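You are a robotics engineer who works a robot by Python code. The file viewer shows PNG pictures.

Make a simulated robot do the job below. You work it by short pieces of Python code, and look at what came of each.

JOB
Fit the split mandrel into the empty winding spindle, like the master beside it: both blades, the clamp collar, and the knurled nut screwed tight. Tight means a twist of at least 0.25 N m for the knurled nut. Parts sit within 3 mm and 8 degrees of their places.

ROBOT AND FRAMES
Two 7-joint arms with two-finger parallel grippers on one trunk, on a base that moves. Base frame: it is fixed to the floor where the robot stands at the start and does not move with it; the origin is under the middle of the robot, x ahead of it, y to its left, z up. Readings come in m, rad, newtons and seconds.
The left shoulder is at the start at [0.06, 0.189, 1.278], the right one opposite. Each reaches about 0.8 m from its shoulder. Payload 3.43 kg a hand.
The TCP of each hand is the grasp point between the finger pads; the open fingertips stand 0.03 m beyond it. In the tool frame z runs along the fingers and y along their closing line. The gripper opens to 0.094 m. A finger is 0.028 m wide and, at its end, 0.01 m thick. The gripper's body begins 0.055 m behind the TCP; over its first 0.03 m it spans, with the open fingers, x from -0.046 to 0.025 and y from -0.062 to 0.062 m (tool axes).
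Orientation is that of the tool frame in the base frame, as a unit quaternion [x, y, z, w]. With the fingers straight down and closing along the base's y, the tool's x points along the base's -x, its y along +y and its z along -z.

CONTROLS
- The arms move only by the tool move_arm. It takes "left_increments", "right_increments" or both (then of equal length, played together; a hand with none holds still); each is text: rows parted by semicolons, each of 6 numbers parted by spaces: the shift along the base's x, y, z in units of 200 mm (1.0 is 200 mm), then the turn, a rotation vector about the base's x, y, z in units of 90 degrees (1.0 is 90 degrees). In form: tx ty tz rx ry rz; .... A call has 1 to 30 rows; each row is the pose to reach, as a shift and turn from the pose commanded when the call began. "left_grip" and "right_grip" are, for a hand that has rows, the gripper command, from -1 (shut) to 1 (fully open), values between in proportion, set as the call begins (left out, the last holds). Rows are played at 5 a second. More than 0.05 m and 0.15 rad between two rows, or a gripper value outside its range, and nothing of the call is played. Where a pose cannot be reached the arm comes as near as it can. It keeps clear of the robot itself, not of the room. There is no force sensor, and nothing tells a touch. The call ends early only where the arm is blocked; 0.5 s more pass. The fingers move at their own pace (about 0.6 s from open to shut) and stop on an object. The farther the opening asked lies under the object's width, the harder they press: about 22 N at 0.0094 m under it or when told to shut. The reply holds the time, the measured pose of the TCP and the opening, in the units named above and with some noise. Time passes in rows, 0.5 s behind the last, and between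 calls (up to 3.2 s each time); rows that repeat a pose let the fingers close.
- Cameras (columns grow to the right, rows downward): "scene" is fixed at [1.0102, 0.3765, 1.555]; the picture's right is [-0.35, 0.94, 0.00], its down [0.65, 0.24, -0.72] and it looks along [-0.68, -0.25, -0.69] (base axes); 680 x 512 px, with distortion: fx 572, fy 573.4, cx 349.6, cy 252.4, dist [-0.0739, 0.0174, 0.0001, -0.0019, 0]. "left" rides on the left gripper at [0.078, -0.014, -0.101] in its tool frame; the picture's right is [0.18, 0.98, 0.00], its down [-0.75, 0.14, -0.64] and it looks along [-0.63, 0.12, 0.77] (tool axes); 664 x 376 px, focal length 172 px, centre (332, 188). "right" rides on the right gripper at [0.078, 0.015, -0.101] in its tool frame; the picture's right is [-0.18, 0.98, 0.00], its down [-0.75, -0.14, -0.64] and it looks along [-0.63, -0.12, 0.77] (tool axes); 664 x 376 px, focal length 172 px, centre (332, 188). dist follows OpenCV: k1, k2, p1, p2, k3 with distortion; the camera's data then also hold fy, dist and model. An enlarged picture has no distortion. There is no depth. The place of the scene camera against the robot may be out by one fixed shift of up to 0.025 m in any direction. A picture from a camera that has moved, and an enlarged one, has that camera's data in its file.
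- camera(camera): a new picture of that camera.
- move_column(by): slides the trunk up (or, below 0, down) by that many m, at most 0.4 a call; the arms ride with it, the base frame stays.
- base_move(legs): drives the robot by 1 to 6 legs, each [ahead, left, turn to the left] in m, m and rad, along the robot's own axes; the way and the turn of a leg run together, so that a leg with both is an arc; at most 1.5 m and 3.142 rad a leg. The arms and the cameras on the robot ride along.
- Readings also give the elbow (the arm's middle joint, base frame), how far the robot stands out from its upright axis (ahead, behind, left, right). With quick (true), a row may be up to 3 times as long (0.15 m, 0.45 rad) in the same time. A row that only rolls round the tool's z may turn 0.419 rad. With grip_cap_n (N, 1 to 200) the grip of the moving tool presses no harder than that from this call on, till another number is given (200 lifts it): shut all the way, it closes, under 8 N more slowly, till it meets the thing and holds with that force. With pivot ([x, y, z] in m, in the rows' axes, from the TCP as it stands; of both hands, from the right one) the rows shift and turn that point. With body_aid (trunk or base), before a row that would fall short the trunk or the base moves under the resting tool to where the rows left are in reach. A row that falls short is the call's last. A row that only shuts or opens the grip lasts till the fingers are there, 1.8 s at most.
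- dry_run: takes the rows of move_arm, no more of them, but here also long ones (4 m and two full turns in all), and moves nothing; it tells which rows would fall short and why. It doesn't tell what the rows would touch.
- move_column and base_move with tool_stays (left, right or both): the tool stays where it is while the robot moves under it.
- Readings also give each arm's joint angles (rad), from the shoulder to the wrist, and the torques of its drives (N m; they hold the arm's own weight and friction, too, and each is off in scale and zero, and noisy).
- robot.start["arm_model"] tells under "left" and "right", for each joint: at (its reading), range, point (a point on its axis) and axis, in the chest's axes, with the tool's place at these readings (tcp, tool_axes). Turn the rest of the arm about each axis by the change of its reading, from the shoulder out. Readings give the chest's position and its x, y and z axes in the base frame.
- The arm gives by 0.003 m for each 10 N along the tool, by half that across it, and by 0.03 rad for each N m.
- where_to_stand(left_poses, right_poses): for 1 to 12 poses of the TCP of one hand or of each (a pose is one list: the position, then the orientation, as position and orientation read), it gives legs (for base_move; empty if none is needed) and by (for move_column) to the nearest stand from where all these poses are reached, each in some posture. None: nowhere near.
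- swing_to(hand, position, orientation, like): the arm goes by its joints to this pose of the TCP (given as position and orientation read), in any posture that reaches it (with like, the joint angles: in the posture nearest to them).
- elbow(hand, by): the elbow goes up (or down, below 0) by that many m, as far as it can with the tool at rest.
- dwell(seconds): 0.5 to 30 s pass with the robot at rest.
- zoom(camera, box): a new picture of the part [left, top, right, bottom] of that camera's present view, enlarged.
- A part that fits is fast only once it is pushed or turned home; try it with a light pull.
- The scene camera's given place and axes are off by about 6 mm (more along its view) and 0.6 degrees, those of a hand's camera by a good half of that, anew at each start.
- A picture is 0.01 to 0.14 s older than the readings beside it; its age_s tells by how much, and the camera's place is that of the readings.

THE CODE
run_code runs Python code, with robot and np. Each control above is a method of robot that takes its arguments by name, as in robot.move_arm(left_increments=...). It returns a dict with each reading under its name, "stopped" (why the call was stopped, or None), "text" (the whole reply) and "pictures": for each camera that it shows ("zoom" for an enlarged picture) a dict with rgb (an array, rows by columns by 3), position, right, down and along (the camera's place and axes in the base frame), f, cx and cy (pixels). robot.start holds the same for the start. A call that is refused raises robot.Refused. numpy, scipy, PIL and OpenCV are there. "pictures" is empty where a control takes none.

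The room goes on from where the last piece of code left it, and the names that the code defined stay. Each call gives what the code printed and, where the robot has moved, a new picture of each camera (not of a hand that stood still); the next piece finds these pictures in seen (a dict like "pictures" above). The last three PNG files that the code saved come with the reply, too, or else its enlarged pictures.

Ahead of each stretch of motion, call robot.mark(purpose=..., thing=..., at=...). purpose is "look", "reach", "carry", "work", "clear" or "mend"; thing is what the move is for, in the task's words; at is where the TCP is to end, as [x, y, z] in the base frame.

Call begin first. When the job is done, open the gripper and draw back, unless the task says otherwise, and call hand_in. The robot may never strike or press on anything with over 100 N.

Request:
begin()

```text
The code runs in /workdir/runs/start0.
clock: 0.0
left_position: [0.3925, 0.2926, 1.1316]
left_orientation: [0.001, 1.0, 0.0, -0.001]
left_finger_gap: 0.0941
left_joint angles: [0.3, 0.286, 0.323, 1.927, 0.0, 0.606, -0.3]
left_joint torques: [0.31, -10.26, -6.58, -3.14, 0.08, -0.02, 0.0]
left_elbow: [0.2175, 0.2347, 1.5412]
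right_position: [0.3441, -0.0658, 1.1981]
right_orientation: [0.0, 1.0, -0.001, -0.001]
right_finger_gap: 0.0939
right_joint angles: [-0.408, 0.093, 0.223, 2.068, 0.0, 0.757, 0.408]
right_joint torques: [0.18, -8.47, -7.69, -4.15, -0.01, 0.09, -0.04]
right_elbow: [0.1491, -0.1493, 1.5763]
trunk travel left (down, up): [-0.85, 0.14]
robot x, y, heading: [-0.0037, 0.006, -0.001]
stands out: [0.443, 0.23, 0.354, 0.274]
chest position: [0.0016, 0.0005, 1.277]
chest axes: [[1.0, 0.0, -0.0012], [0.0, 1.0, -0.0006], [0.0012, 0.0006, 1.0]]
at 0 s; pictures: scene, right, left
```

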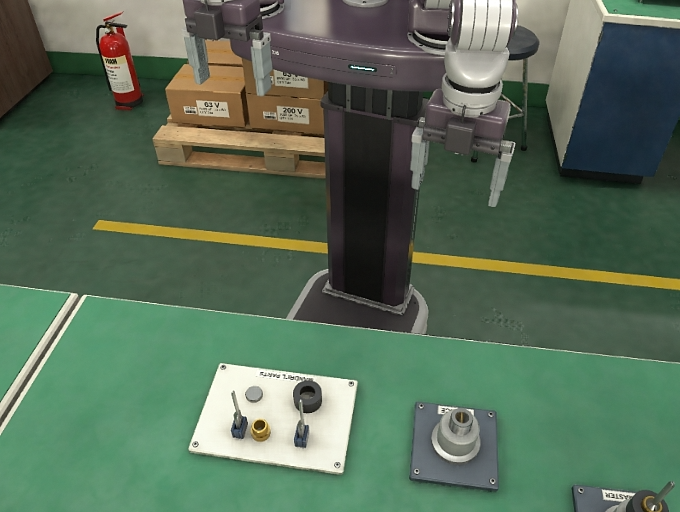

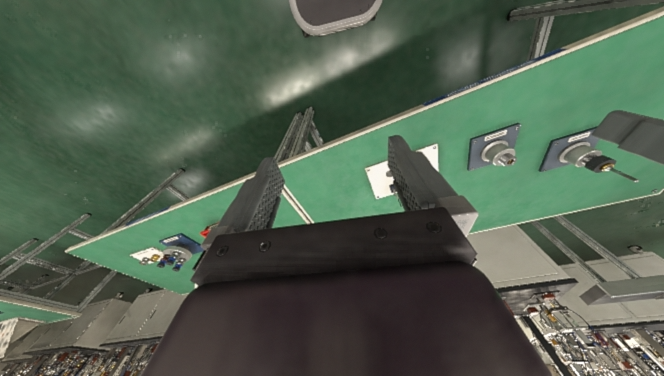

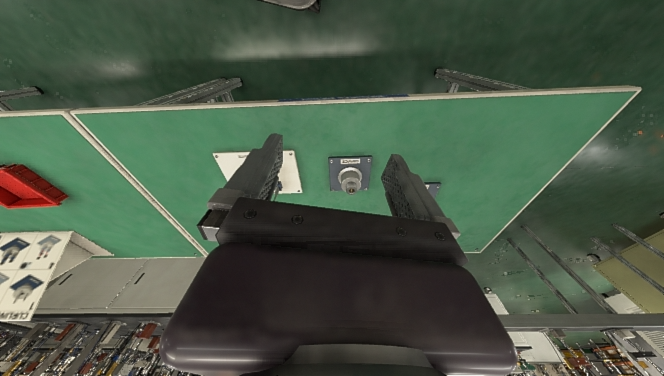

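```python
from PIL import Image
import cv2
print(robot.start.keys())
print(robot.start['arm_model'])
for k,v in robot.start['pictures'].items():
    print(k,{a:b for a,b in v.items() if a!='rgb'})
Z={}
for n,b in dict(tray=[185,350,370,490],sp=[400,385,520,495],ma=[560,430,680,512]).items():
    r=robot.zoom(camera='scene',box=b)
    Z[n]=r['pictures']['zoom']
    print({a:b for a,b in Z[n].items() if a!='rgb'},Z[n]['rgb'].shape)
```

```text
dict_keys(['stopped', 'text', 'clock', 'left_position', 'left_orientation', 'left_finger_gap', 'left_joint angles', 'left_joint torques', 'left_elbow', 'right_position', 'right_orientation', 'right_finger_gap', 'right_joint angles', 'right_joint torques', 'right_elbow', 'trunk travel left (down, up)', 'robot x, y, heading', 'stands out', 'chest position', 'chest axes', 'pictures', 'arm_model'])
{'left': {'at': [0.30002, 0.28606, 0.32323, 1.92702, -0.00017, 0.60528, -0.30002], 'range': [[-2.25147, 2.25147], [-0.31416, 2.70526], [-0.45379, 1.65806], [0.03491, 2.56563], [-2.86234, 2.86234], [-2.00713, 0.95993], [-3.00197, 3.00197]], 'point': [[0.0586, 0.1881, -0.0994], [0.0585, 0.1881, 0.0006], [0.1011, 0.2012, 0.1529], [0.215, 0.2364, 0.2635], [0.2893, 0.2594, 0.2121], [0.3895, 0.2905, 0.061], [0.3896, 0.2905, -0.009]], 'axis': [[-0.0012, -0.0006, 1.0], [-0.2956, 0.9553, 0.0002], [-0.2956, 0.9553, 0.0002], [-0.2956, 0.9553, 0.0002], [-0.5445, -0.1687, 0.8216], [-0.2955, 0.9553, 0.0003], [-0.0011, -0.0007, 1.0]], 'slides': [False, False, False, False, False, False, False], 'tcp': [0.3897, 0.2906, -0.144], 'tool_axes': [[-1.0, 0.0, -0.0011], [0.0, 1.0, 0.0007], [0.0011, 0.0007, -1.0]]}, 'right': {'at': [-0.40771, 0.09268, 0.2227, 2.06891, 0.0, 0.7573, 0.40771], 'range': [[-2.25147, 2.25147], [-0.31416, 2.70526], [-0.45379, 1.65806], [0.03491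, 2.56563], [-2.86234, 2.86234], [-2.00713, 0.95993], [-3.00197, 3.00197]], 'point': [[0.0586, -0.1895, -0.0996], [0.0585, -0.1896, 0.0004], [0.0718, -0.1839, 0.1585], [0.1472, -0.1513, 0.2987], [0.2249, -0.1177, 0.2598], [0.3411, -0.0676, 0.1262], [0.3411, -0.0675, 0.0562]], 'axis': [[0.0012, 0.0006, -1.0], [-0.3965, 0.918, 0.0001], [-0.3965, 0.918, 0.0001], [-0.3965, 0.918, 0.0001], [0.6314, 0.2728, -0.7259], [-0.3965, 0.918, 0.0001], [0.0011, 0.0006, -1.0]], 'slides': [False, False, False, False, False, False, False], 'tcp': [0.3413, -0.0675, -0.0788], 'tool_axes': [[-1.0, 0.0, -0.0011], [0.0, 1.0, 0.0006], [0.0011, 0.0006, -1.0]]}}
scene {'position': array([1.0102, 0.3765, 1.555 ]), 'right': array([-0.3462,  0.9382,  0.    ]), 'down': array([ 0.648 ,  0.2391, -0.7231]), 'along': array([-0.6784, -0.2503, -0.6907]), 'f': 572.0, 'cx': 349.6, 'cy': 252.4, 'fy': 573.4, 'dist': array([-0.0739,  0.0174,  0.0001, -0.0019,  0.    ]), 'model': 'radial', 'age_s': 0.036}
right {'position': array([ 0.267 , -0.0524,  1.2991]), 'right': array([ 0.1852,  0.9827, -0.0016]), 'down': array([ 0.7544, -0.1412,  0.6412]), 'along': array([ 0.6298, -0.12  , -0.7674]), 'f': 172.2, 'cx': 332.0, 'cy': 188.0, 'age_s': 0.03}
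left {'position': array([0.3142, 0.2777, 1.2324]), 'right': array([-1.842e-01,  9.829e-01, -3.000e-04]), 'down': array([0.754 , 0.1415, 0.6415]), 'along': array([ 0.6306,  0.1179, -0.7671]), 'f': 172.2, 'cx': 332.0, 'cy': 188.0, 'age_s': 0.039}
{'position': array([1.0102, 0.3765, 1.555 ]), 'right': array([-0.3462,  0.9382,  0.    ]), 'down': array([ 0.648 ,  0.2391, -0.7231]), 'along': array([-0.6784, -0.2503, -0.6907]), 'f': 2045.2, 'cx': 601.4, 'cy': -348.9, 'age_s': 0.036} (513, 680, 3)
{'position': array([1.0102, 0.3765, 1.555 ]), 'right': array([-0.3462,  0.9382,  0.    ]), 'down': array([ 0.648 ,  0.2391, -0.7231]), 'along': array([-0.6784, -0.2503, -0.6907]), 'f': 2573.1, 'cx': -166.2, 'cy': -598.1, 'age_s': 0.036} (513, 680, 3)
{'position': array([1.0102, 0.3765, 1.555 ]), 'right': array([-0.3462,  0.9382,  0.    ]), 'down': array([ 0.648 ,  0.2391, -0.7231]), 'along': array([-0.6784, -0.2503, -0.6907]), 'f': 2989.7, 'cx': -1121.6, 'cy': -919.5, 'age_s': 0.036} (513, 680, 3)
at 0 s; pictures: 002_zoom.png, 003_zoom.png, 004_zoom.png
```

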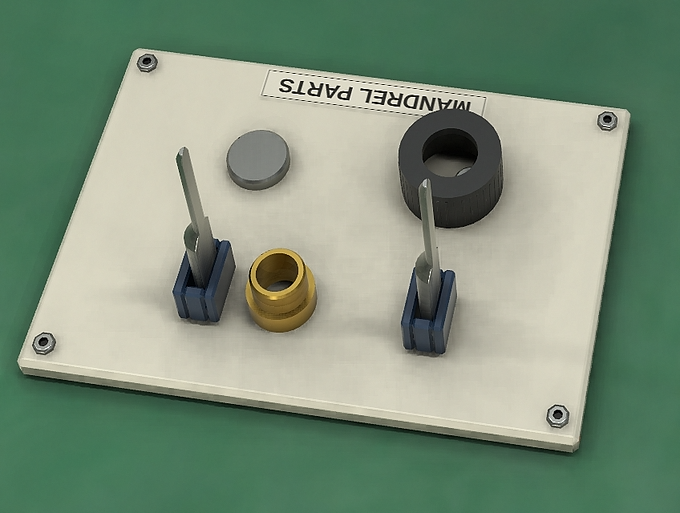

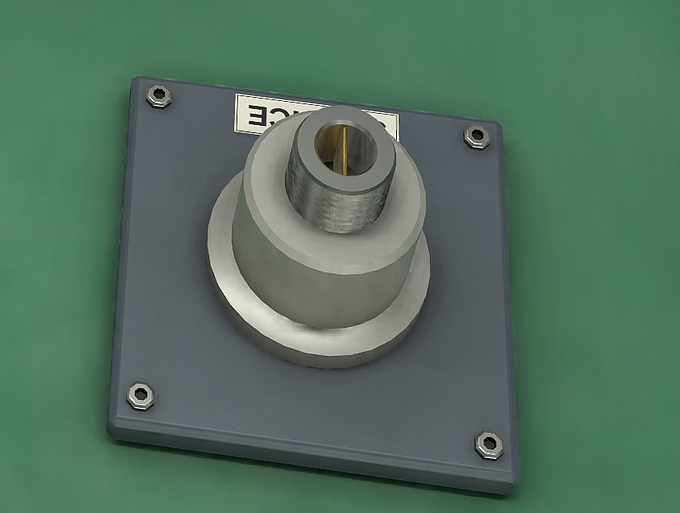

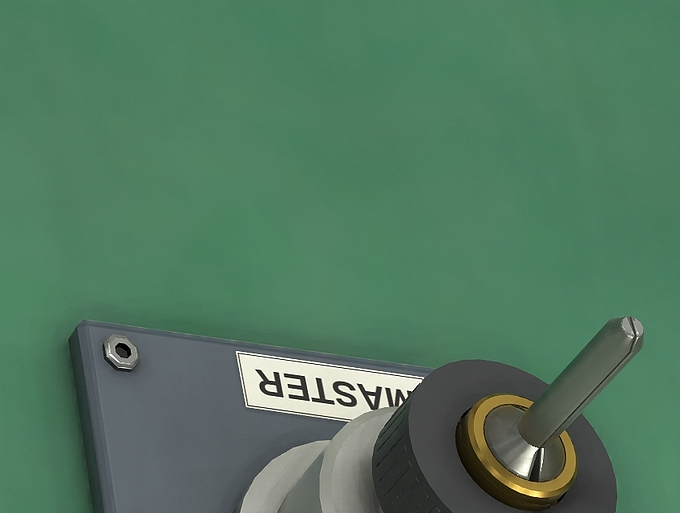

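```python
def zoom(cam,b,name=None):
    r=robot.zoom(camera=cam,box=b); p=r['pictures']['zoom']
    if name: Z[name]=p
    return p
zoom('scene',[215,380,285,450],'b1');zoom('scene',[275,375,345,455],'b2');zoom('scene',[430,395,495,460],'sp2');
```

```text
at 0 s; pictures: 005_zoom.png, 006_zoom.png, 007_zoom.png
```

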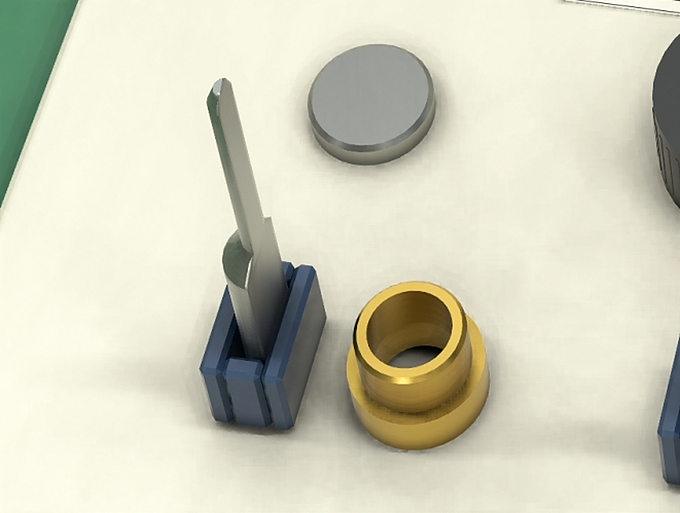

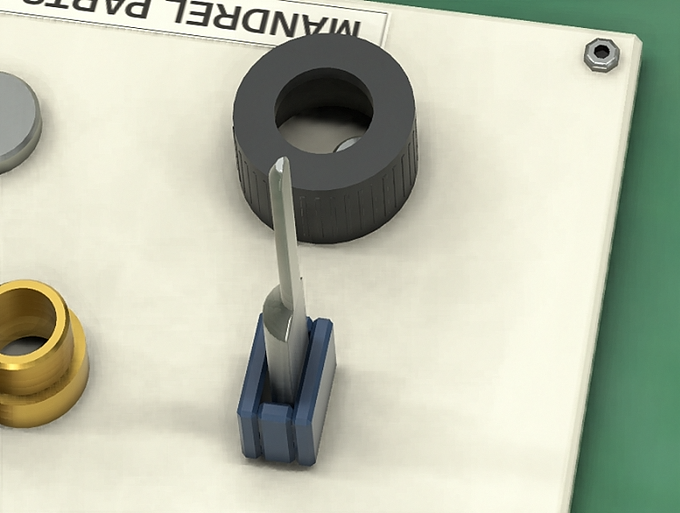

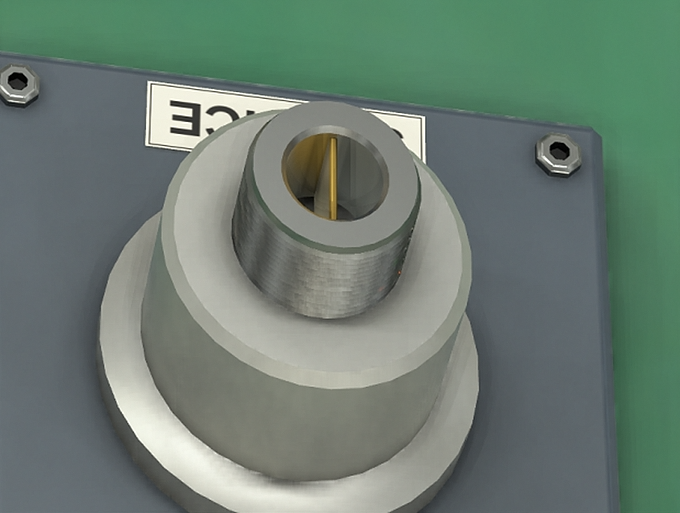

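```python
zoom('right',[530,115,650,195],'r_ma');zoom('right',[455,115,545,185],'r_sp');zoom('left',[315,145,385,205],'l_sp');
```

```text
at 0 s; pictures: 008_zoom.png, 009_zoom.png, 010_zoom.png
```

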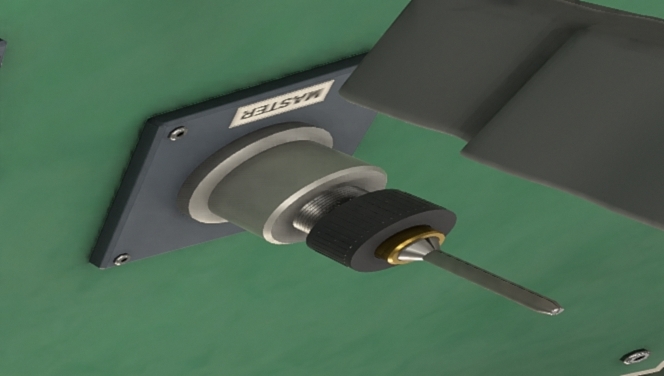

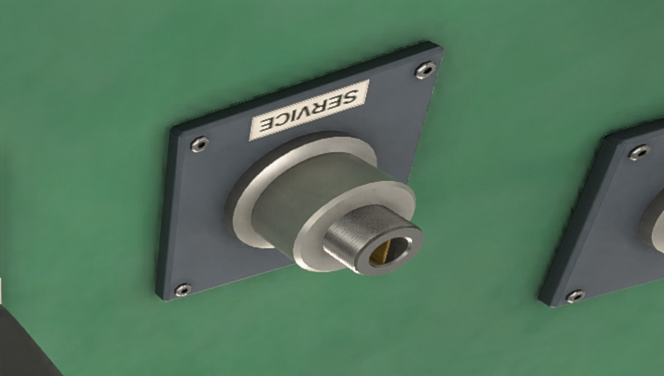

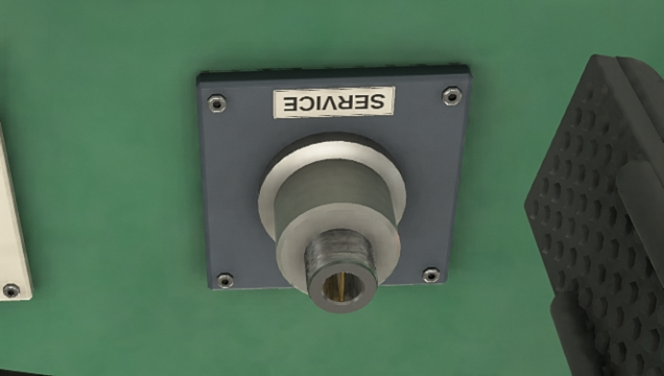

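```python
zoom('scene',[445,402,479,432],'sp3');zoom('left',[335,172,367,200],'l_sp2');zoom('right',[490,148,525,175],'r_sp2');
```

```text
at 0 s; pictures: 011_zoom.png, 012_zoom.png, 013_zoom.png
```

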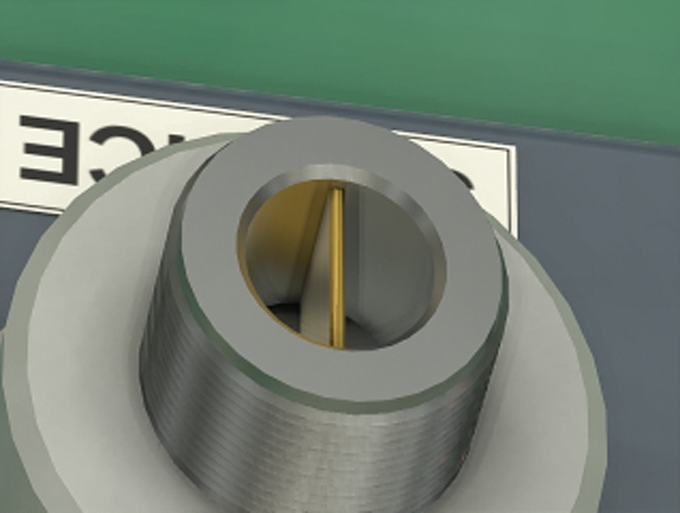

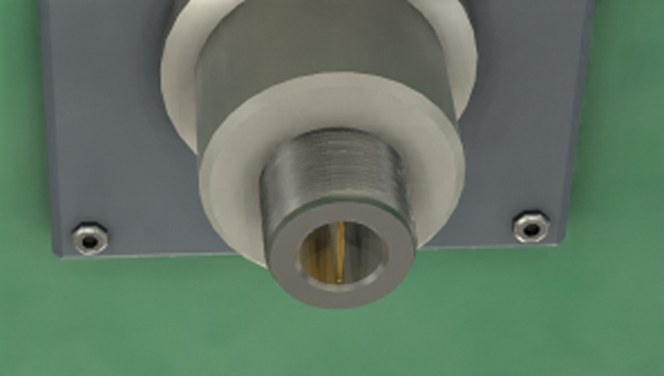

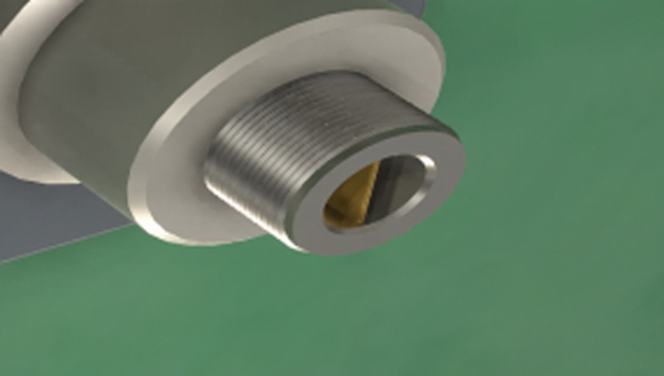

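```python
zoom('right',[355,135,450,205],'r_tray');zoom('left',[205,140,310,205],'l_tray');zoom('right',[570,145,645,190],'r_ma2');
```

```text
at 0 s; pictures: 014_zoom.png, 015_zoom.png, 016_zoom.png
```

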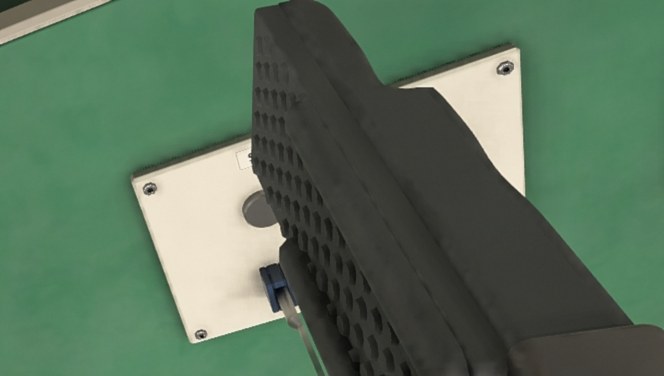

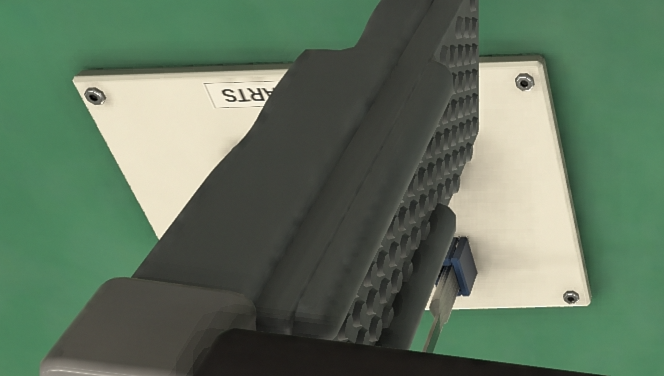

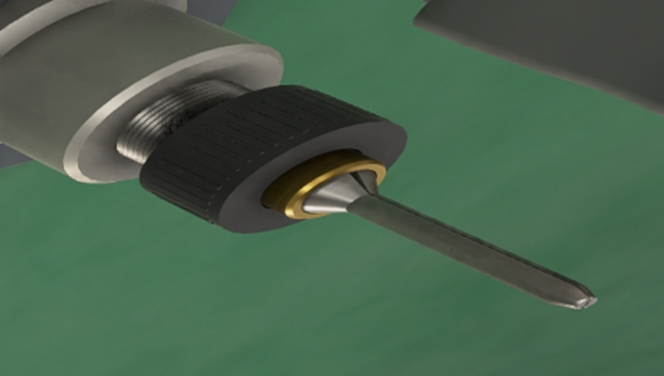

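```python
from scipy.optimize import least_squares
from scipy.spatial.transform import Rotation as Rot
def ray(p,u,v):
    d=p['along']+p['right']*(u-p['cx'])/p['f']+p['down']*(v-p['cy'])/p.get('fy',p['f'])
    return np.array(p['position']),d/np.linalg.norm(d)
def proj(p,X):
    d=np.asarray(X)-p['position']; z=d@p['along']
    return np.stack([p['cx']+p['f']*(d@p['right'])/z,p['cy']+p['f']*(d@p['down'])/z],-1)
def tri(obs):
    A=np.zeros((3,3));b=np.zeros(3);R=[]
    for p,u,v in obs:
        p=Z[p] if isinstance(p,str) else p
        o,d=ray(p,u,v);M=np.eye(3)-np.outer(d,d);A+=M;b+=M@o;R.append((M,o))
    X=np.linalg.solve(A,b)
    return X,[round(float(np.linalg.norm(M@(X-o)))*1000,1) for M,o in R]
def onz(p,u,v,z):
    p=Z[p] if isinstance(p,str) else p
    o,d=ray(p,u,v);return o+d*(z-o[2])/d[2]
np.set_printoptions(precision=4,suppress=True,linewidth=160)
F={'sTL':[('sp',158,95),('l_sp',217,103),('r_sp',198,145)],
'sTR':[('sp',477,135),('l_sp',452,96),('r_sp',426,70)],
'sBL':[('sp',140,396),('l_sp',225,281),('r_sp',182,290)],
'sBR':[('sp',488,445),('l_sp',431,275)],
'tTL':[('tray',147,62),('l_tray',94,96),('r_tray',149,189)],
'tTR':[('tray',607,120),('l_tray',524,82),('r_tray',505,68)],
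'tBL':[('tray',43,343),('r_tray',201,334)],
'tBR':[('tray',557,415),('l_tray',571,297)],
'mTL':[('ma',121,352),('r_ma',177,133)],
'mtip':[('ma',631,327),('r_ma2',588,301)],
'stop':[('sp3',342,257),('l_sp2',343,256),('r_sp2',378,193)]}
for k,o in F.items():
    print(k,*tri(o))
    if len(o)==3: print('    hands only',*tri(o[1:]))
```

```text
sTL [0.5591 0.3206 0.8234] [1.1, 2.3, 2.9]
    hands only [0.5629 0.3228 0.8176] [1.9, 1.9]
sTR [0.5366 0.4205 0.8237] [1.3, 2.3, 1.6]
    hands only [0.5385 0.4233 0.8203] [1.7, 1.7]
sBL [0.6582 0.3421 0.8247] [1.2, 3.1, 3.3]
    hands only [0.6656 0.3461 0.8163] [1.8, 1.8]
sBR [0.6348 0.4421 0.8233] [2.3, 2.3]
tTL [0.6005 0.0122 0.8229] [5.5, 2.1, 7.0]
    hands only [0.6094 0.0073 0.8126] [1.9, 1.9]
tTR [0.5576 0.2097 0.8216] [2.4, 1.3, 3.5]
    hands only [0.5615 0.2096 0.8161] [1.5, 1.5]
tBL [0.7276 0.0395 0.8259] [5.3, 5.3]
tBR [0.6835 0.2394 0.8232] [1.0, 1.0]
mTL [0.6095 0.5539 0.8252] [1.2, 1.2]
mtip [0.6483 0.6136 0.9718] [2.8, 2.8]
stop [0.5979 0.3817 0.891 ] [1.0, 2.5, 2.1]
    hands only [0.6013 0.3848 0.8869] [1.8, 1.8]
at 0 s; pictures: none, as the robot has not moved
```

```python
zoom('scene',[400,110,530,215],'s_lf');zoom('scene',[170,5,300,105],'s_rf');
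S0=robot.start
def toolR(q): return Rot.from_quat(q).as_matrix()
for h,n in (('left','s_lf'),('right','s_rf')):
    P=np.array(S0[h+'_position']);R=toolR(S0[h+'_orientation'])
    for sy in (-1,1):
        for sx in (-1,1):
            print(h,sx,sy,proj(Z[n],P+R@np.array([sx*0.014,sy*0.047,0.03])),proj(Z[n],P+R@np.array([sx*0.014,sy*0.057,0.03])))
```

```text
left -1 -1 [ 92.2304 347.851 ] [ 57.1323 340.2645]
left 1 -1 [119.1976 291.6876] [ 84.8677 284.468 ]
left -1 1 [433.9494 421.7132] [471.6068 429.8528]
left 1 1 [453.1458 361.9173] [489.9146 369.6498]
right -1 -1 [121.8434 360.8541] [ 92.4282 355.3395]
right 1 -1 [171.7012 320.1165] [142.7939 314.8432]
right -1 1 [407.1977 414.3504] [438.5292 420.2242]
right 1 1 [451.9293 371.2359] [482.6761 376.8447]
at 0 s; pictures: 017_zoom.png, 018_zoom.png
```

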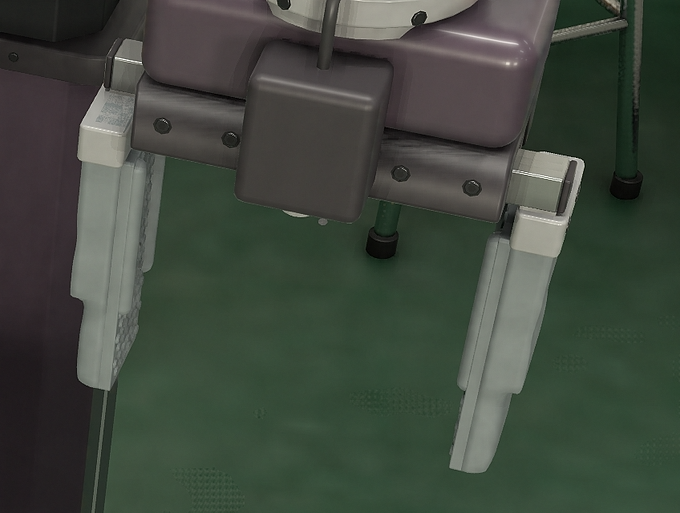

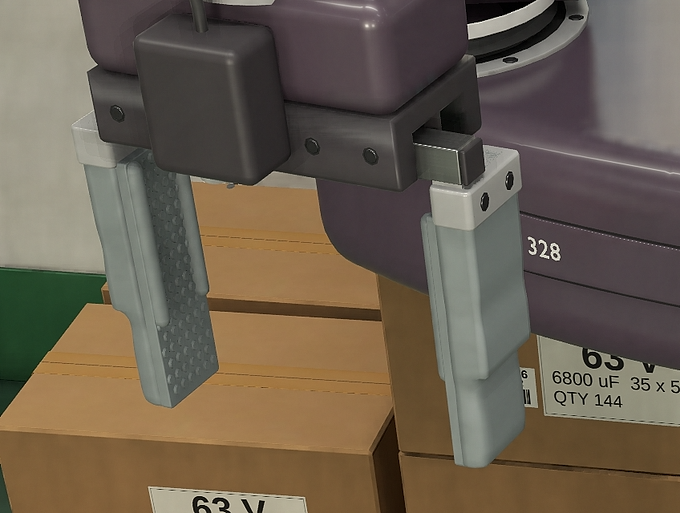

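```python
zoom('left',[225,120,325,205],'l_f1');zoom('left',[360,140,460,225],'l_f2');
for n in ('l_f1','l_f2'):
    h='left';P=np.array(S0[h+'_position']);R=toolR(S0[h+'_orientation'])
    for sy in (-1,1):
        for sx in (-1,1):
            print(n,sx,sy,proj(Z[n],P+R@np.array([sx*0.014,sy*0.047,0.03])),proj(Z[n],P+R@np.array([sx*0.014,sy*0.057,0.03])))
```

```text
l_f1 -1 -1 [345.1403 207.24  ] [294.5125 199.4148]
l_f1 1 -1 [343.2682  77.9761] [286.0274  67.997 ]
l_f1 -1 1 [785.4865 275.3013] [828.857  282.0048]
l_f1 1 1 [836.3324 163.9348] [884.4343 172.3206]
l_f2 -1 -1 [-251.9597  118.74  ] [-302.5875  110.9148]
l_f2 1 -1 [-253.8318  -10.5239] [-311.0726  -20.503 ]
l_f2 -1 1 [188.3865 186.8013] [231.757  193.5048]
l_f2 1 1 [239.2324  75.4348] [287.3343  83.8206]
at 0 s; pictures: 019_zoom.png, 020_zoom.png
```

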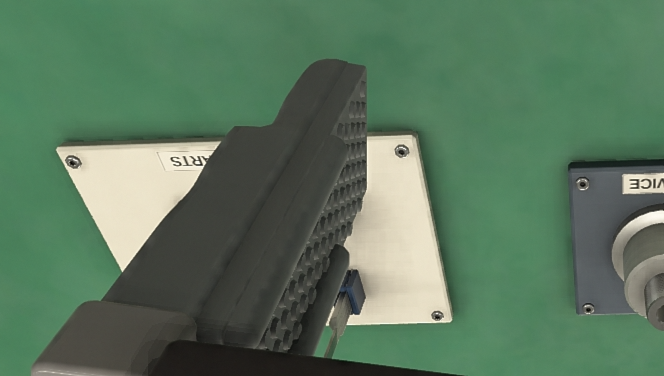

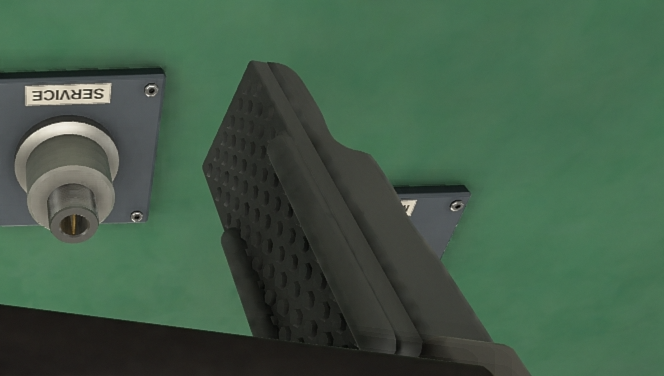

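```python
zoom('right',[210,145,310,235],'r_f1');zoom('right',[365,120,465,210],'r_f2');
for n in ('r_f1','r_f2'):
    h='right';P=np.array(S0[h+'_position']);R=toolR(S0[h+'_orientation'])
    for sy in (-1,1):
        for sx in (-1,1):
            print(n,sx,sy,proj(Z[n],P+R@np.array([sx*0.014,sy*0.047,0.03])))
for i in range(4):
    r=robot.camera(camera='left'); p=r['pictures']['left']; print(p['position'],p['along'], r.get('left_position'), r.get('left_orientation'))
```

```text
r_f1 -1 -1 [448.2087 150.2301]
r_f1 1 -1 [400.7531  43.7562]
r_f1 -1 1 [866.6753  85.4951]
r_f1 1 1 [869.6308 -38.079 ]
r_f2 -1 -1 [-199.3913  254.7301]
r_f2 1 -1 [-246.8469  148.2562]
r_f2 -1 1 [219.0753 189.9951]
r_f2 1 1 [222.0308  66.421 ]
[0.3142 0.2777 1.2324] [ 0.6306  0.1179 -0.7671] None None
[0.3142 0.2777 1.2324] [ 0.6306  0.1179 -0.7671] None None
[0.3142 0.2777 1.2324] [ 0.6306  0.1179 -0.7671] None None
[0.3142 0.2777 1.2324] [ 0.6306  0.1179 -0.7671] None None
at 0 s; pictures: 021_zoom.png, 022_zoom.png
```

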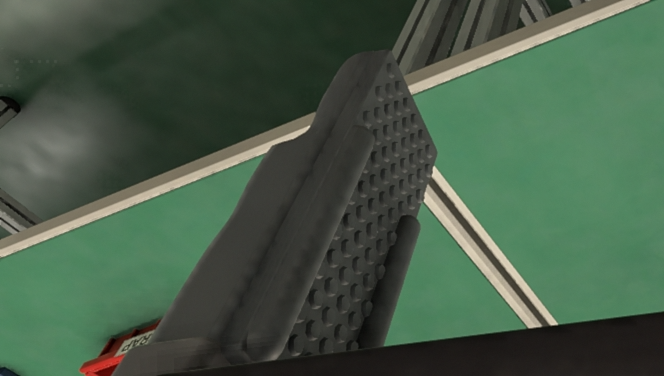

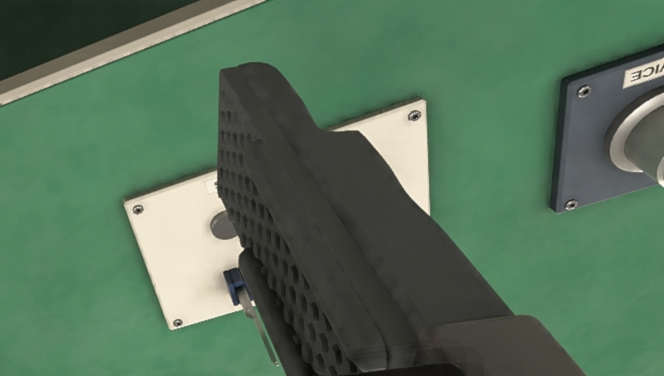

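```python
CAMOF={}
for n in Z: CAMOF[n]='left' if n.startswith('l_') else 'right' if n.startswith('r_') else 'scene'
CAL={c:np.zeros(6) for c in ('scene','left','right')}
def corr(p,c):
    R=np.stack([p['right'],p['down'],p['along']],1)
    U,_,Vt=np.linalg.svd(R);R=U@Vt
    q=dict(p);q['position']=p['position']+R@c[:3]
    R2=R@Rot.from_rotvec(c[3:]).as_matrix()
    q['right'],q['down'],q['along']=R2.T
    return q
def C(n): return corr(Z[n],CAL[CAMOF[n]])
def tp(h,S=S0): return np.array(S[h+'_position']),toolR(S[h+'_orientation'])
# known points: (pic,u,v,hand,state,sx,sy)
K=[('s_lf',109,390,'left',S0,-1,-1),('s_lf',137,339,'left',S0,1,-1),('s_lf',449,468,'left',S0,-1,1),
('s_rf',171,408,'right',S0,-1,-1),('s_rf',218,368,'right',S0,1,-1),('s_rf',454,464,'right',S0,-1,1),
('l_f1',366,66,'left',S0,1,-1),('l_f1',367,194,'left',S0,-1,-1),('l_f2',252,60,'left',S0,1,1),('l_f2',202,167,'left',S0,-1,1),
('r_f1',390,50,'right',S0,1,-1),('r_f1',437,154,'right',S0,-1,-1),('r_f2',220,68,'right',S0,1,1),('r_f2',217,188,'right',S0,-1,1)]
def BA(F,K,verbose=True):
    names=list(F); X0=np.array([tri([(C(n),u,v) for n,u,v in F[k]])[0] for k in names])
    cams=['scene','left','right']
    def res(x):
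        cal={c:x[6*i:6*i+6] for i,c in enumerate(cams)}; w,tz,gy=x[18:21]; X=x[21:].reshape(-1,3); r=[]
        r+=list(cal['scene'][:3]/0.015)+list(cal['scene'][3:]/0.008)
        for c in cams[1:]: r+=list(cal[c][:3]/0.003)+list(cal[c][3:]/0.005)
        r+=[(w-0.0135)/0.001,(tz-0.03)/0.0007,gy/0.0005]
        cc={}
        def g(n):
            if n not in cc: cc[n]=corr(Z[n],cal[CAMOF[n]])
            return cc[n]
        for k,Xk in zip(names,X):
            for n,u,v in F[k]:
                p=g(n);d=np.linalg.norm(Xk-p['position'])
                s=np.hypot(1.5,p['f']*(0.0003/d+ (0.0007 if CAMOF[n]!='scene' else 0)))
                r+=list((proj(p,Xk)-[u,v])/s)
        for n,u,v,h,S,sx,sy in K:
            P,R=tp(h,S);Xk=P+R@np.array([sx*w,sy*(S[h+'_finger_gap']/2+gy),tz])
            r+=list((proj(g(n),Xk)-[u,v])/2.5)
        return np.array(r)
    x0=np.r_[CAL['scene'],CAL['left'],CAL['right'],0.0135,0.03,0,X0.ravel()]
    s=least_squares(res,x0,x_scale=0.001)
    for i,c in enumerate(cams): CAL[c]=s.x[6*i:6*i+6]
    cov=np.linalg.inv(s.jac.T@s.jac); sd=np.sqrt(np.diag(cov))
    PT={k:v for k,v in zip(names,s.x[21:].reshape(-1,3))}
    if verbose:
        print('cost',s.cost,'n',len(s.fun),'max',np.abs(s.fun).max())
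        for c in cams: print(c,CAL[c])
        print('finger',s.x[18:21])
        for i,k in enumerate(names): print(k,PT[k],sd[21+3*i:24+3*i]*1000)
    return PT
PT=BA(F,K)
```

```text
cost 10.749705849573985 n 105 max 1.5409368756440887
scene [-0.0042 -0.0065 -0.0183  0.0037 -0.0038 -0.008 ]
left [-0.0025  0.0035 -0.0046 -0.0012 -0.0071  0.0034]
right [ 0.0009 -0.0007  0.0013  0.0011  0.0027  0.0043]
finger [0.0137 0.0303 0.0006]
sTL [0.5577 0.3162 0.8311] [1.2472 0.7698 1.6165]
sTR [0.5355 0.4162 0.8317] [1.3026 0.9598 1.7522]
sBL [0.6574 0.3384 0.8308] [1.4128 0.7972 1.7663]
sBR [0.6354 0.438  0.8308] [1.5443 0.9544 2.0507]
tTL [0.5998 0.0078 0.8289] [1.23   0.9237 1.5626]
tTR [0.5562 0.2054 0.8291] [1.2084 0.7523 1.546 ]
tBL [0.7289 0.0359 0.8283] [1.4094 1.1186 1.9152]
tBR [0.6851 0.2336 0.8285] [1.4511 0.9219 1.9863]
mTL [0.6078 0.5532 0.8306] [1.6442 1.4016 2.28  ]
mtip [0.6468 0.6143 0.9765] [1.5592 1.3897 1.9333]
stop [0.5964 0.3775 0.8977] [1.16   0.6849 1.446 ]
at 0 s; pictures: none, as the robot has not moved
```

```python
def zz(cam,b,name):
    zoom(cam,b,name);CAMOF[name]=cam;return Z[name]
zz('scene',[222,410,258,442],'b1lo');zz('scene',[218,386,254,420],'b1hi');zz('scene',[284,418,320,450],'b2lo');
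```

```text
at 0 s; pictures: 027_zoom.png, 028_zoom.png, 029_zoom.png
```

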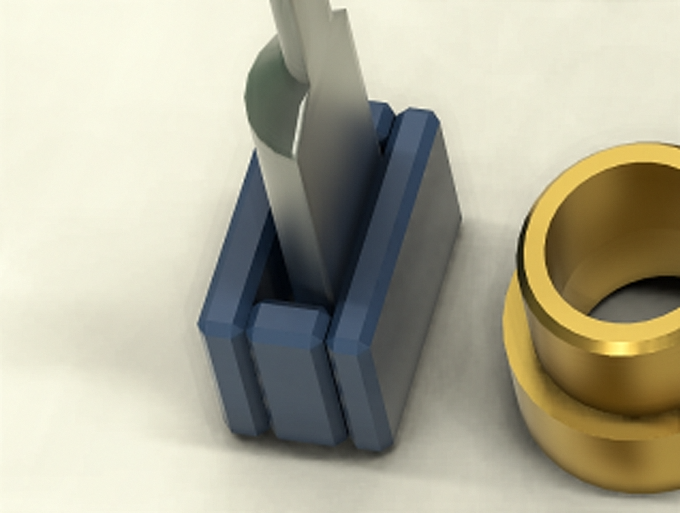

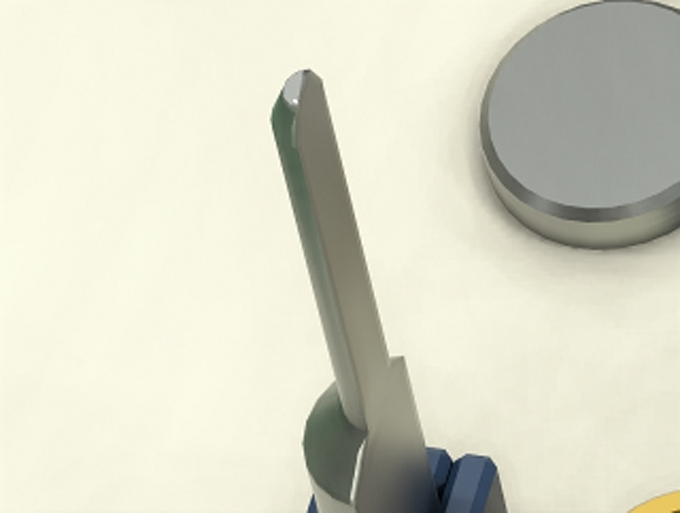

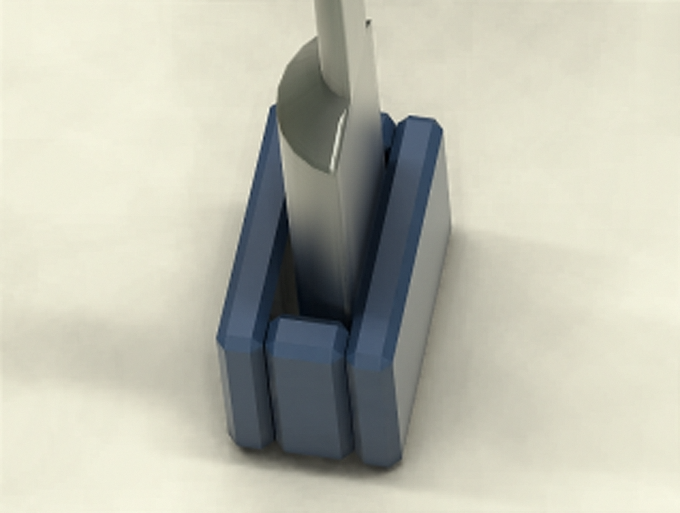

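```python
zz('scene',[284,394,320,428],'b2hi');zz('scene',[244,414,278,446],'col');zz('scene',[286,376,330,418],'nut');
```

```text
at 0 s; pictures: 030_zoom.png, 031_zoom.png, 032_zoom.png
```

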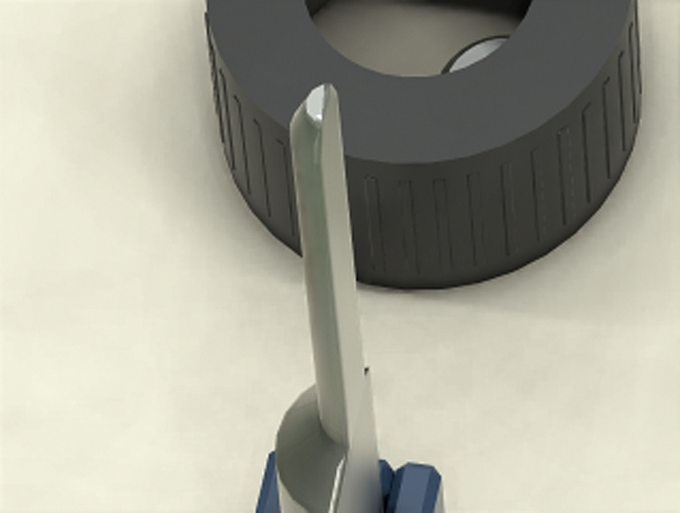

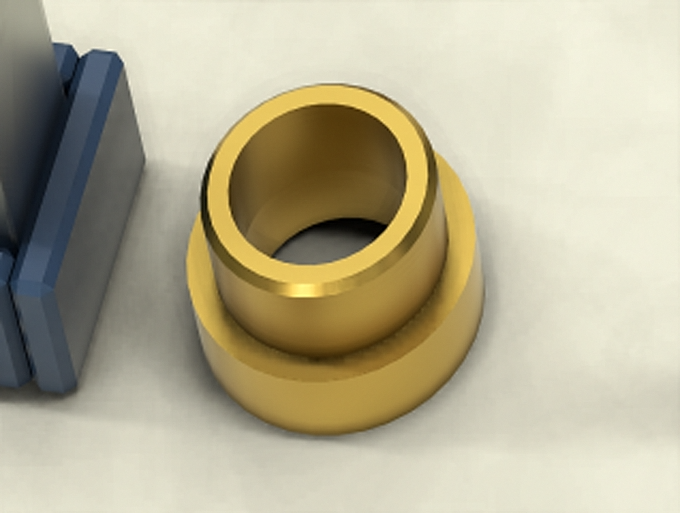

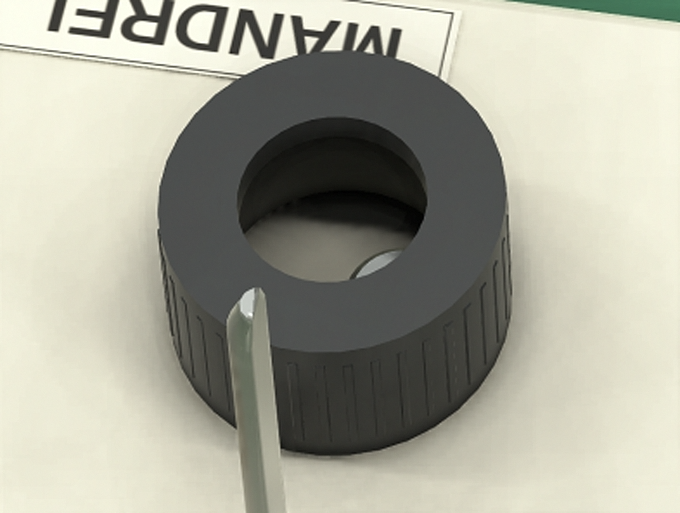

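```python
def circ(c,r,n=360):
    t=np.linspace(0,2*np.pi,n,endpoint=False);return np.array(c)+np.stack([r*np.cos(t),r*np.sin(t),0*t],1)
def cres(n,pts,c,r):
    P=np.array([onz(C(n),u,v,c[2]) for u,v in pts]);return (np.linalg.norm(P[:,:2]-np.array(c[:2]),axis=1)-r)*1000
def fitc(n,pts,z):
    P=np.array([onz(C(n),u,v,z) for u,v in pts])
    s=least_squares(lambda x:cres(n,pts,[x[0],x[1],z],x[2]),[*P.mean(0)[:2],0.01],x_scale=0.001);return s.x,np.abs(s.fun).max()
ZT=0.826
# collar: bottom rim, flange top, neck top outer, bore
def stack(n,rings,z0,r_link={}):
    # rings: list of (pts, zkey, rkey)
    zk=sorted({r[1] for r in rings}-{0});rk=sorted({r[2] for r in rings})
    P=np.array([onz(C(n),u,v,z0) for u,v in rings[0][0]])
    def res(x):
        z={0:z0,**dict(zip(zk,x[2:2+len(zk)]))};r=dict(zip(rk,x[2+len(zk):]))
        return np.concatenate([cres(n,p,[x[0],x[1],z[a]],r[b]) for p,a,b in rings])
    s=least_squares(res,[*P.mean(0)[:2],*[z0+0.01]*len(zk),*[0.012]*len(rk)],x_scale=0.001)
    print(n,'xy',s.x[:2],'h',dict(zip(zk,np.round((s.x[2:2+len(zk)]-z0)*1000,1))),'dia',dict(zip(rk,np.round(s.x[2+len(zk):]*2000,1))),'res',np.abs(s.fun).max().round(2))
    return s.x
stack('col',[([(325,434),(260,418),(215,372),(400,415),(455,370),(483,305)],0,'fl'),
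 ([(187,262),(215,335),(260,370),(320,381),(400,358),(455,300),(474,230),(460,175)],1,'fl'),
 ([(230,320),(270,348),(325,357),(390,337),(435,290)],1,'nk'),
 ([(201,200),(230,268),(305,298),(380,275),(430,215),(438,170)],2,'nk'),
 ([(229,190),(255,132),(330,104),(385,122),(407,172),(380,235),(310,265),(250,245)],3,'bore')],ZT)
stack('nut',[([(335,455),(400,444),(470,395),(505,335),(200,390),(175,340)],0,'o'),
 ([(159,205),(190,115),(260,65),(340,50),(440,78),(495,145),(507,200),(470,295),(400,340),(330,352),(200,300)],1,'o'),
 ([(237,200),(270,138),(335,116),(400,138),(427,197),(395,262),(330,282),(265,258)],1,'i')],ZT)
stack('sp3',[([(237,250),(270,190),(340,164),(415,192),(447,262),(420,322),(345,351),(270,322)],0,'ch'),
 ([(181,240),(220,160),(335,116),(450,160),(502,265),(460,360),(350,401),(230,350)],0,'top'),
 ([(350,414),(240,375),(450,385),(185,300)],1,'thr')],0.8977)
stack('sp2',[([(281,172),(335,125),(390,178),(338,221)],0,'ch'),([(252,168),(333,101),(418,180),(338,246)],0,'top'),
 ([(233,235),(260,288),(325,319),(385,298)],1,'thr'),([(338,253),(270,225),(400,230)],2,'thr'),
 ([(162,215),(200,320),(310,388),(420,360),(471,270)],3,'body'),([(143,335),(200,440),(300,482),(400,445)],4,'body'),
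 ([(100,330),(130,430),(190,495),(478,380),(450,470)],4,'fl')],0.8977)
for n,pts in dict(b1lo=[(235,440),(385,452),(462,220)],b2lo=[(235,447),(395,467),(452,232)]).items():
    print(n,[onz(C(n),u,v,ZT) for u,v in pts])
```

```text
col xy [0.6787 0.1138] h {1: np.float64(9.9), 2: np.float64(21.0), 3: np.float64(21.9)} dia {'bore': np.float64(16.7), 'fl': np.float64(26.9), 'nk': np.float64(22.2)} res 0.26
nut xy [0.6057 0.1553] h {1: np.float64(22.7)} dia {'i': np.float64(23.2), 'o': np.float64(42.2)} res 0.57
sp3 xy [0.5964 0.3775] h {1: np.float64(-2.8)} dia {'ch': np.float64(18.4), 'thr': np.float64(27.8), 'top': np.float64(28.0)} res 0.71
sp2 xy [0.5963 0.3774] h {1: np.float64(-23.2), 2: np.float64(-1.8), 3: np.float64(-25.0), 4: np.float64(-59.8)} dia {'body': np.float64(52.5), 'ch': np.float64(18.6), 'fl': np.float64(69.0), 'thr': np.float64(29.0), 'top': np.float64(28.1)} res 0.95
b1lo [array([0.7003, 0.0802, 0.826 ]), array([0.6963, 0.094 , 0.826 ]), array([0.6722, 0.0893, 0.826 ])]
b2lo [array([0.6803, 0.1678, 0.826 ]), array([0.6768, 0.1826, 0.826 ]), array([0.653, 0.178, 0.826])]
at 0 s; pictures: none, as the robot has not moved
```

```python
zz('right',[385,180,425,210],'r_b1');zz('left',[262,175,292,205],'l_b2');zz('scene',[636,474,680,512],'ma2');
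```

```text
at 0 s; pictures: 033_zoom.png, 034_zoom.png, 035_zoom.png
```

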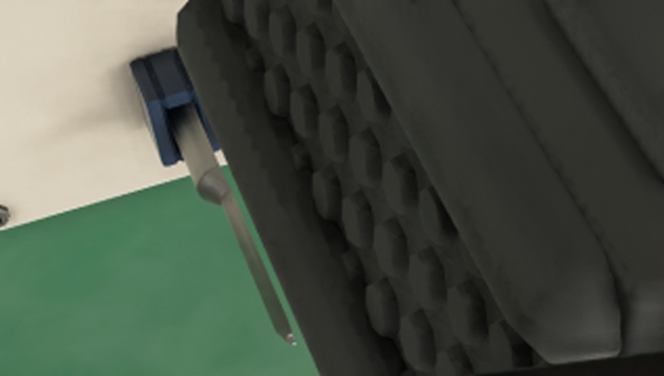

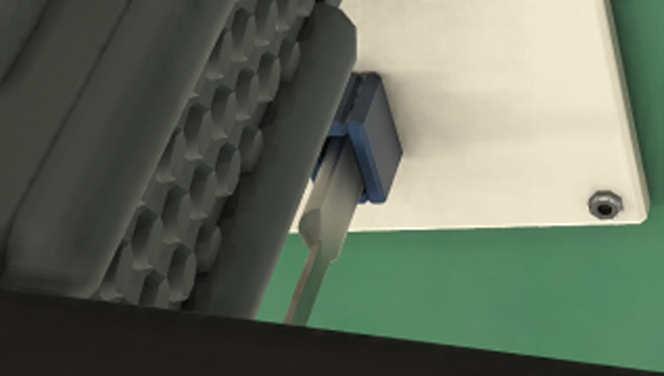

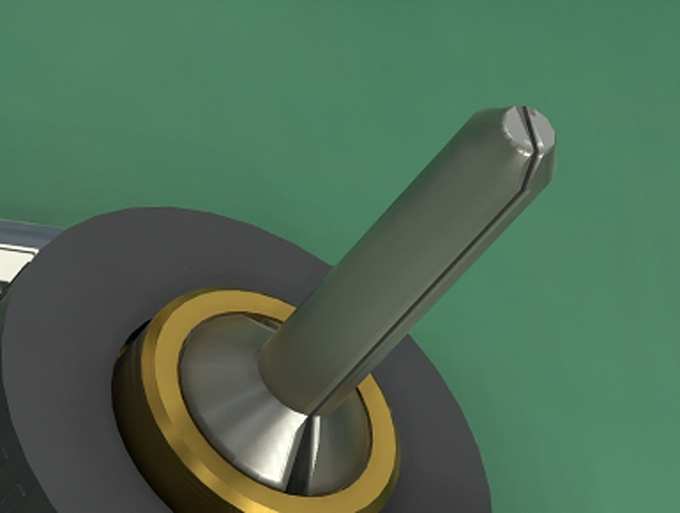

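```python
def T(obs): return tri([(C(n),u,v) for n,u,v in obs])
t1=T([('b1hi',297,88),('r_b1',294,343)]);print(t1)
zt=t1[0][2]
print('tip2',onz(C('b2hi'),318,104,zt))
def vert(n,u,v,xy):
    o,d=ray(C(n),u,v);t=(np.array(xy)-o[:2])@d[:2]/(d[:2]@d[:2]);X=o+t*d;return X,np.linalg.norm(X[:2]-xy)*1000
# shoulder corners
for z in (0.870,0.875,0.88):
    a=onz(C('b1lo'),296,157,z);b=onz(C('b1lo'),346,9,z);print(z,a,b,(a+b)/2,np.linalg.norm(a-b),np.degrees(np.arctan2(*(a-b)[1::-1])))
    a=onz(C('b2lo'),333,172,z);b=onz(C('b2lo'),371,20,z);print(z,a,b,(a+b)/2,np.linalg.norm(a-b),np.degrees(np.arctan2(*(a-b)[1::-1])))
# holder top
for z in (0.845,0.85):
  print([onz(C('b1lo'),u,v,z) for u,v in [(200,325),(371,350),(440,120)]])
# divider
for z in (0.8977,0.895,0.893):
    a=onz(C('sp3'),338,347,z);b=onz(C('sp3'),337,188,z);print('div',z,a,b,np.degrees(np.arctan2(*(a-b)[1::-1])))
    a=onz(C('l_sp2'),340,283,z);b=onz(C('l_sp2'),342,224,z);print('divL',z,a,b,np.degrees(np.arctan2(*(a-b)[1::-1])))
d=PT['sBL']-PT['sTL'];print('plate',np.degrees(np.arctan2(d[1],d[0])));d=PT['tBL']-PT['tTL'];print('tray',np.degrees(np.arctan2(d[1],d[0])))
# master
m=PT['mtip'];print(m)
a=onz(C('ma2'),537,152,m[2]);b=onz(C('ma2'),520,107,m[2]);print('master slit',a,b,np.degrees(np.arctan2(*(a-b)[1::-1])))
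stack('ma2',[([(502,130),(520,106),(555,132),(538,153)],0,'tip'),([(178,365),(215,318),(245,312),(372,440),(350,485),(290,495),(215,445)],1,'bore'),([(154,350),(190,300),(230,289),(390,450),(215,478)],1,'nk'),([(2,340),(40,255),(160,207),(290,240),(450,420),(488,500),(50,490)],2,'nut'),([(259,360),(285,400),(312,414)],3,'thin')],m[2])
# bench edge
for u,v in [(90,297),(300,322),(670,365)]:
    p=S0['pictures']['scene'];un=cv2.undistortPoints(np.array([[[u,v]]],float),np.array([[p['f'],0,p['cx']],[0,p['fy'],p['cy']],[0,0,1]]),p['dist'])[0,0]
    q=corr(p,CAL['scene']);d=q['along']+un[0]*q['right']+un[1]*q['down'];print('edge',q['position']+d*(0.818-q['position'][2])/d[2])
```

```text
(array([0.6862, 0.089 , 0.9295]), [0.1, 0.1])
tip2 [0.667  0.1768 0.9295]
0.87 [0.6925 0.089  0.87  ] [0.6774 0.0859 0.87  ] [0.6849 0.0875 0.87  ] 0.015416407133631434 11.61320228670382
0.87 [0.673  0.1772 0.87  ] [0.6578 0.1742 0.87  ] [0.6654 0.1757 0.87  ] 0.01547103093579471 11.263863058362434
0.875 [0.6948 0.0911 0.875 ] [0.6798 0.088  0.875 ] [0.6873 0.0895 0.875 ] 0.015306656083621768 11.61320228670368
0.875 [0.6755 0.1786 0.875 ] [0.6604 0.1756 0.875 ] [0.668  0.1771 0.875 ] 0.015360891013099402 11.263863058362439
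0.88 [0.6971 0.0931 0.88  ] [0.6822 0.09   0.88  ] [0.6897 0.0916 0.88  ] 0.015196905033612125 11.61320228670395
0.88 [0.678  0.1801 0.88  ] [0.663  0.1771 0.88  ] [0.6705 0.1786 0.88  ] 0.015250751090404325 11.263863058362487
[array([0.6993, 0.0789, 0.845 ]), array([0.6959, 0.095 , 0.845 ]), array([0.6725, 0.0897, 0.845 ])]
[array([0.7015, 0.081 , 0.85  ]), array([0.6982, 0.097 , 0.85  ]), array([0.6749, 0.0916, 0.85  ])]
div 0.8977 [0.6052 0.3792 0.8977] [0.5899 0.3757 0.8977] 12.845722716500688
divL 0.8977 [0.6034 0.3786 0.8977] [0.5886 0.3752 0.8977] 12.93224088458425
div 0.895 [0.6035 0.3792 0.895 ] [0.5881 0.3757 0.895 ] 12.845722716500486
divL 0.895 [0.6057 0.3794 0.895 ] [0.5908 0.376  0.895 ] 12.932240884584063
div 0.893 [0.6023 0.3792 0.893 ] [0.5869 0.3757 0.893 ] 12.845722716500772
divL 0.893 [0.6074 0.38   0.893 ] [0.5924 0.3766 0.893 ] 12.932240884584267
plate 12.535470959012283
tray 12.284617967050417
[0.6468 0.6143 0.9765]
master slit [0.6486 0.615  0.9765] [0.6449 0.6138 0.9765] 17.777826257930585
ma2 xy [0.6468 0.6144] h {1: np.float64(595.8), 2: np.float64(595.8), 3: np.float64(595.8)} dia {'bore': np.float64(886.0), 'nk': np.float64(886.0), 'nut': np.float64(886.0), 'thin': np.float64(886.0), 'tip': np.float64(4.3)} res 0.11
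edge [ 0.5491 -0.2964  0.818 ]
edge [0.4656 0.0783 0.818 ]
edge [0.337  0.6783 0.818 ]
at 0 s; pictures: none, as the robot has not moved
```

```python
YAW=np.radians(12.4)
def Rdown(yaw): return Rot.from_euler('z',yaw)*Rot.from_quat([0,1,0,0])
def pose(p,yaw): return [*map(float,p),*map(float,Rdown(yaw).as_quat())]
ps=[pose([0.667,0.175,0.93],YAW),pose([0.686,0.087,0.945],YAW-np.pi),pose([0.686,0.087,1.04],YAW-np.pi),pose([0.596,0.377,1.05],YAW),pose([0.596,0.377,0.925],YAW),pose([0.679,0.114,0.865],YAW-np.pi/2),pose([0.606,0.155,0.865],YAW)]
r=robot.where_to_stand(left_poses=ps);print(r['text'])
zz('left',[200,0,420,125],'l_base');zz('scene',[270,230,450,350],'s_base');
```

```text
legs: [[0.225, 0.0, 0.0]]
by: 0.0
at 0 s; pictures: scene, 037_zoom.png, 038_zoom.png
```

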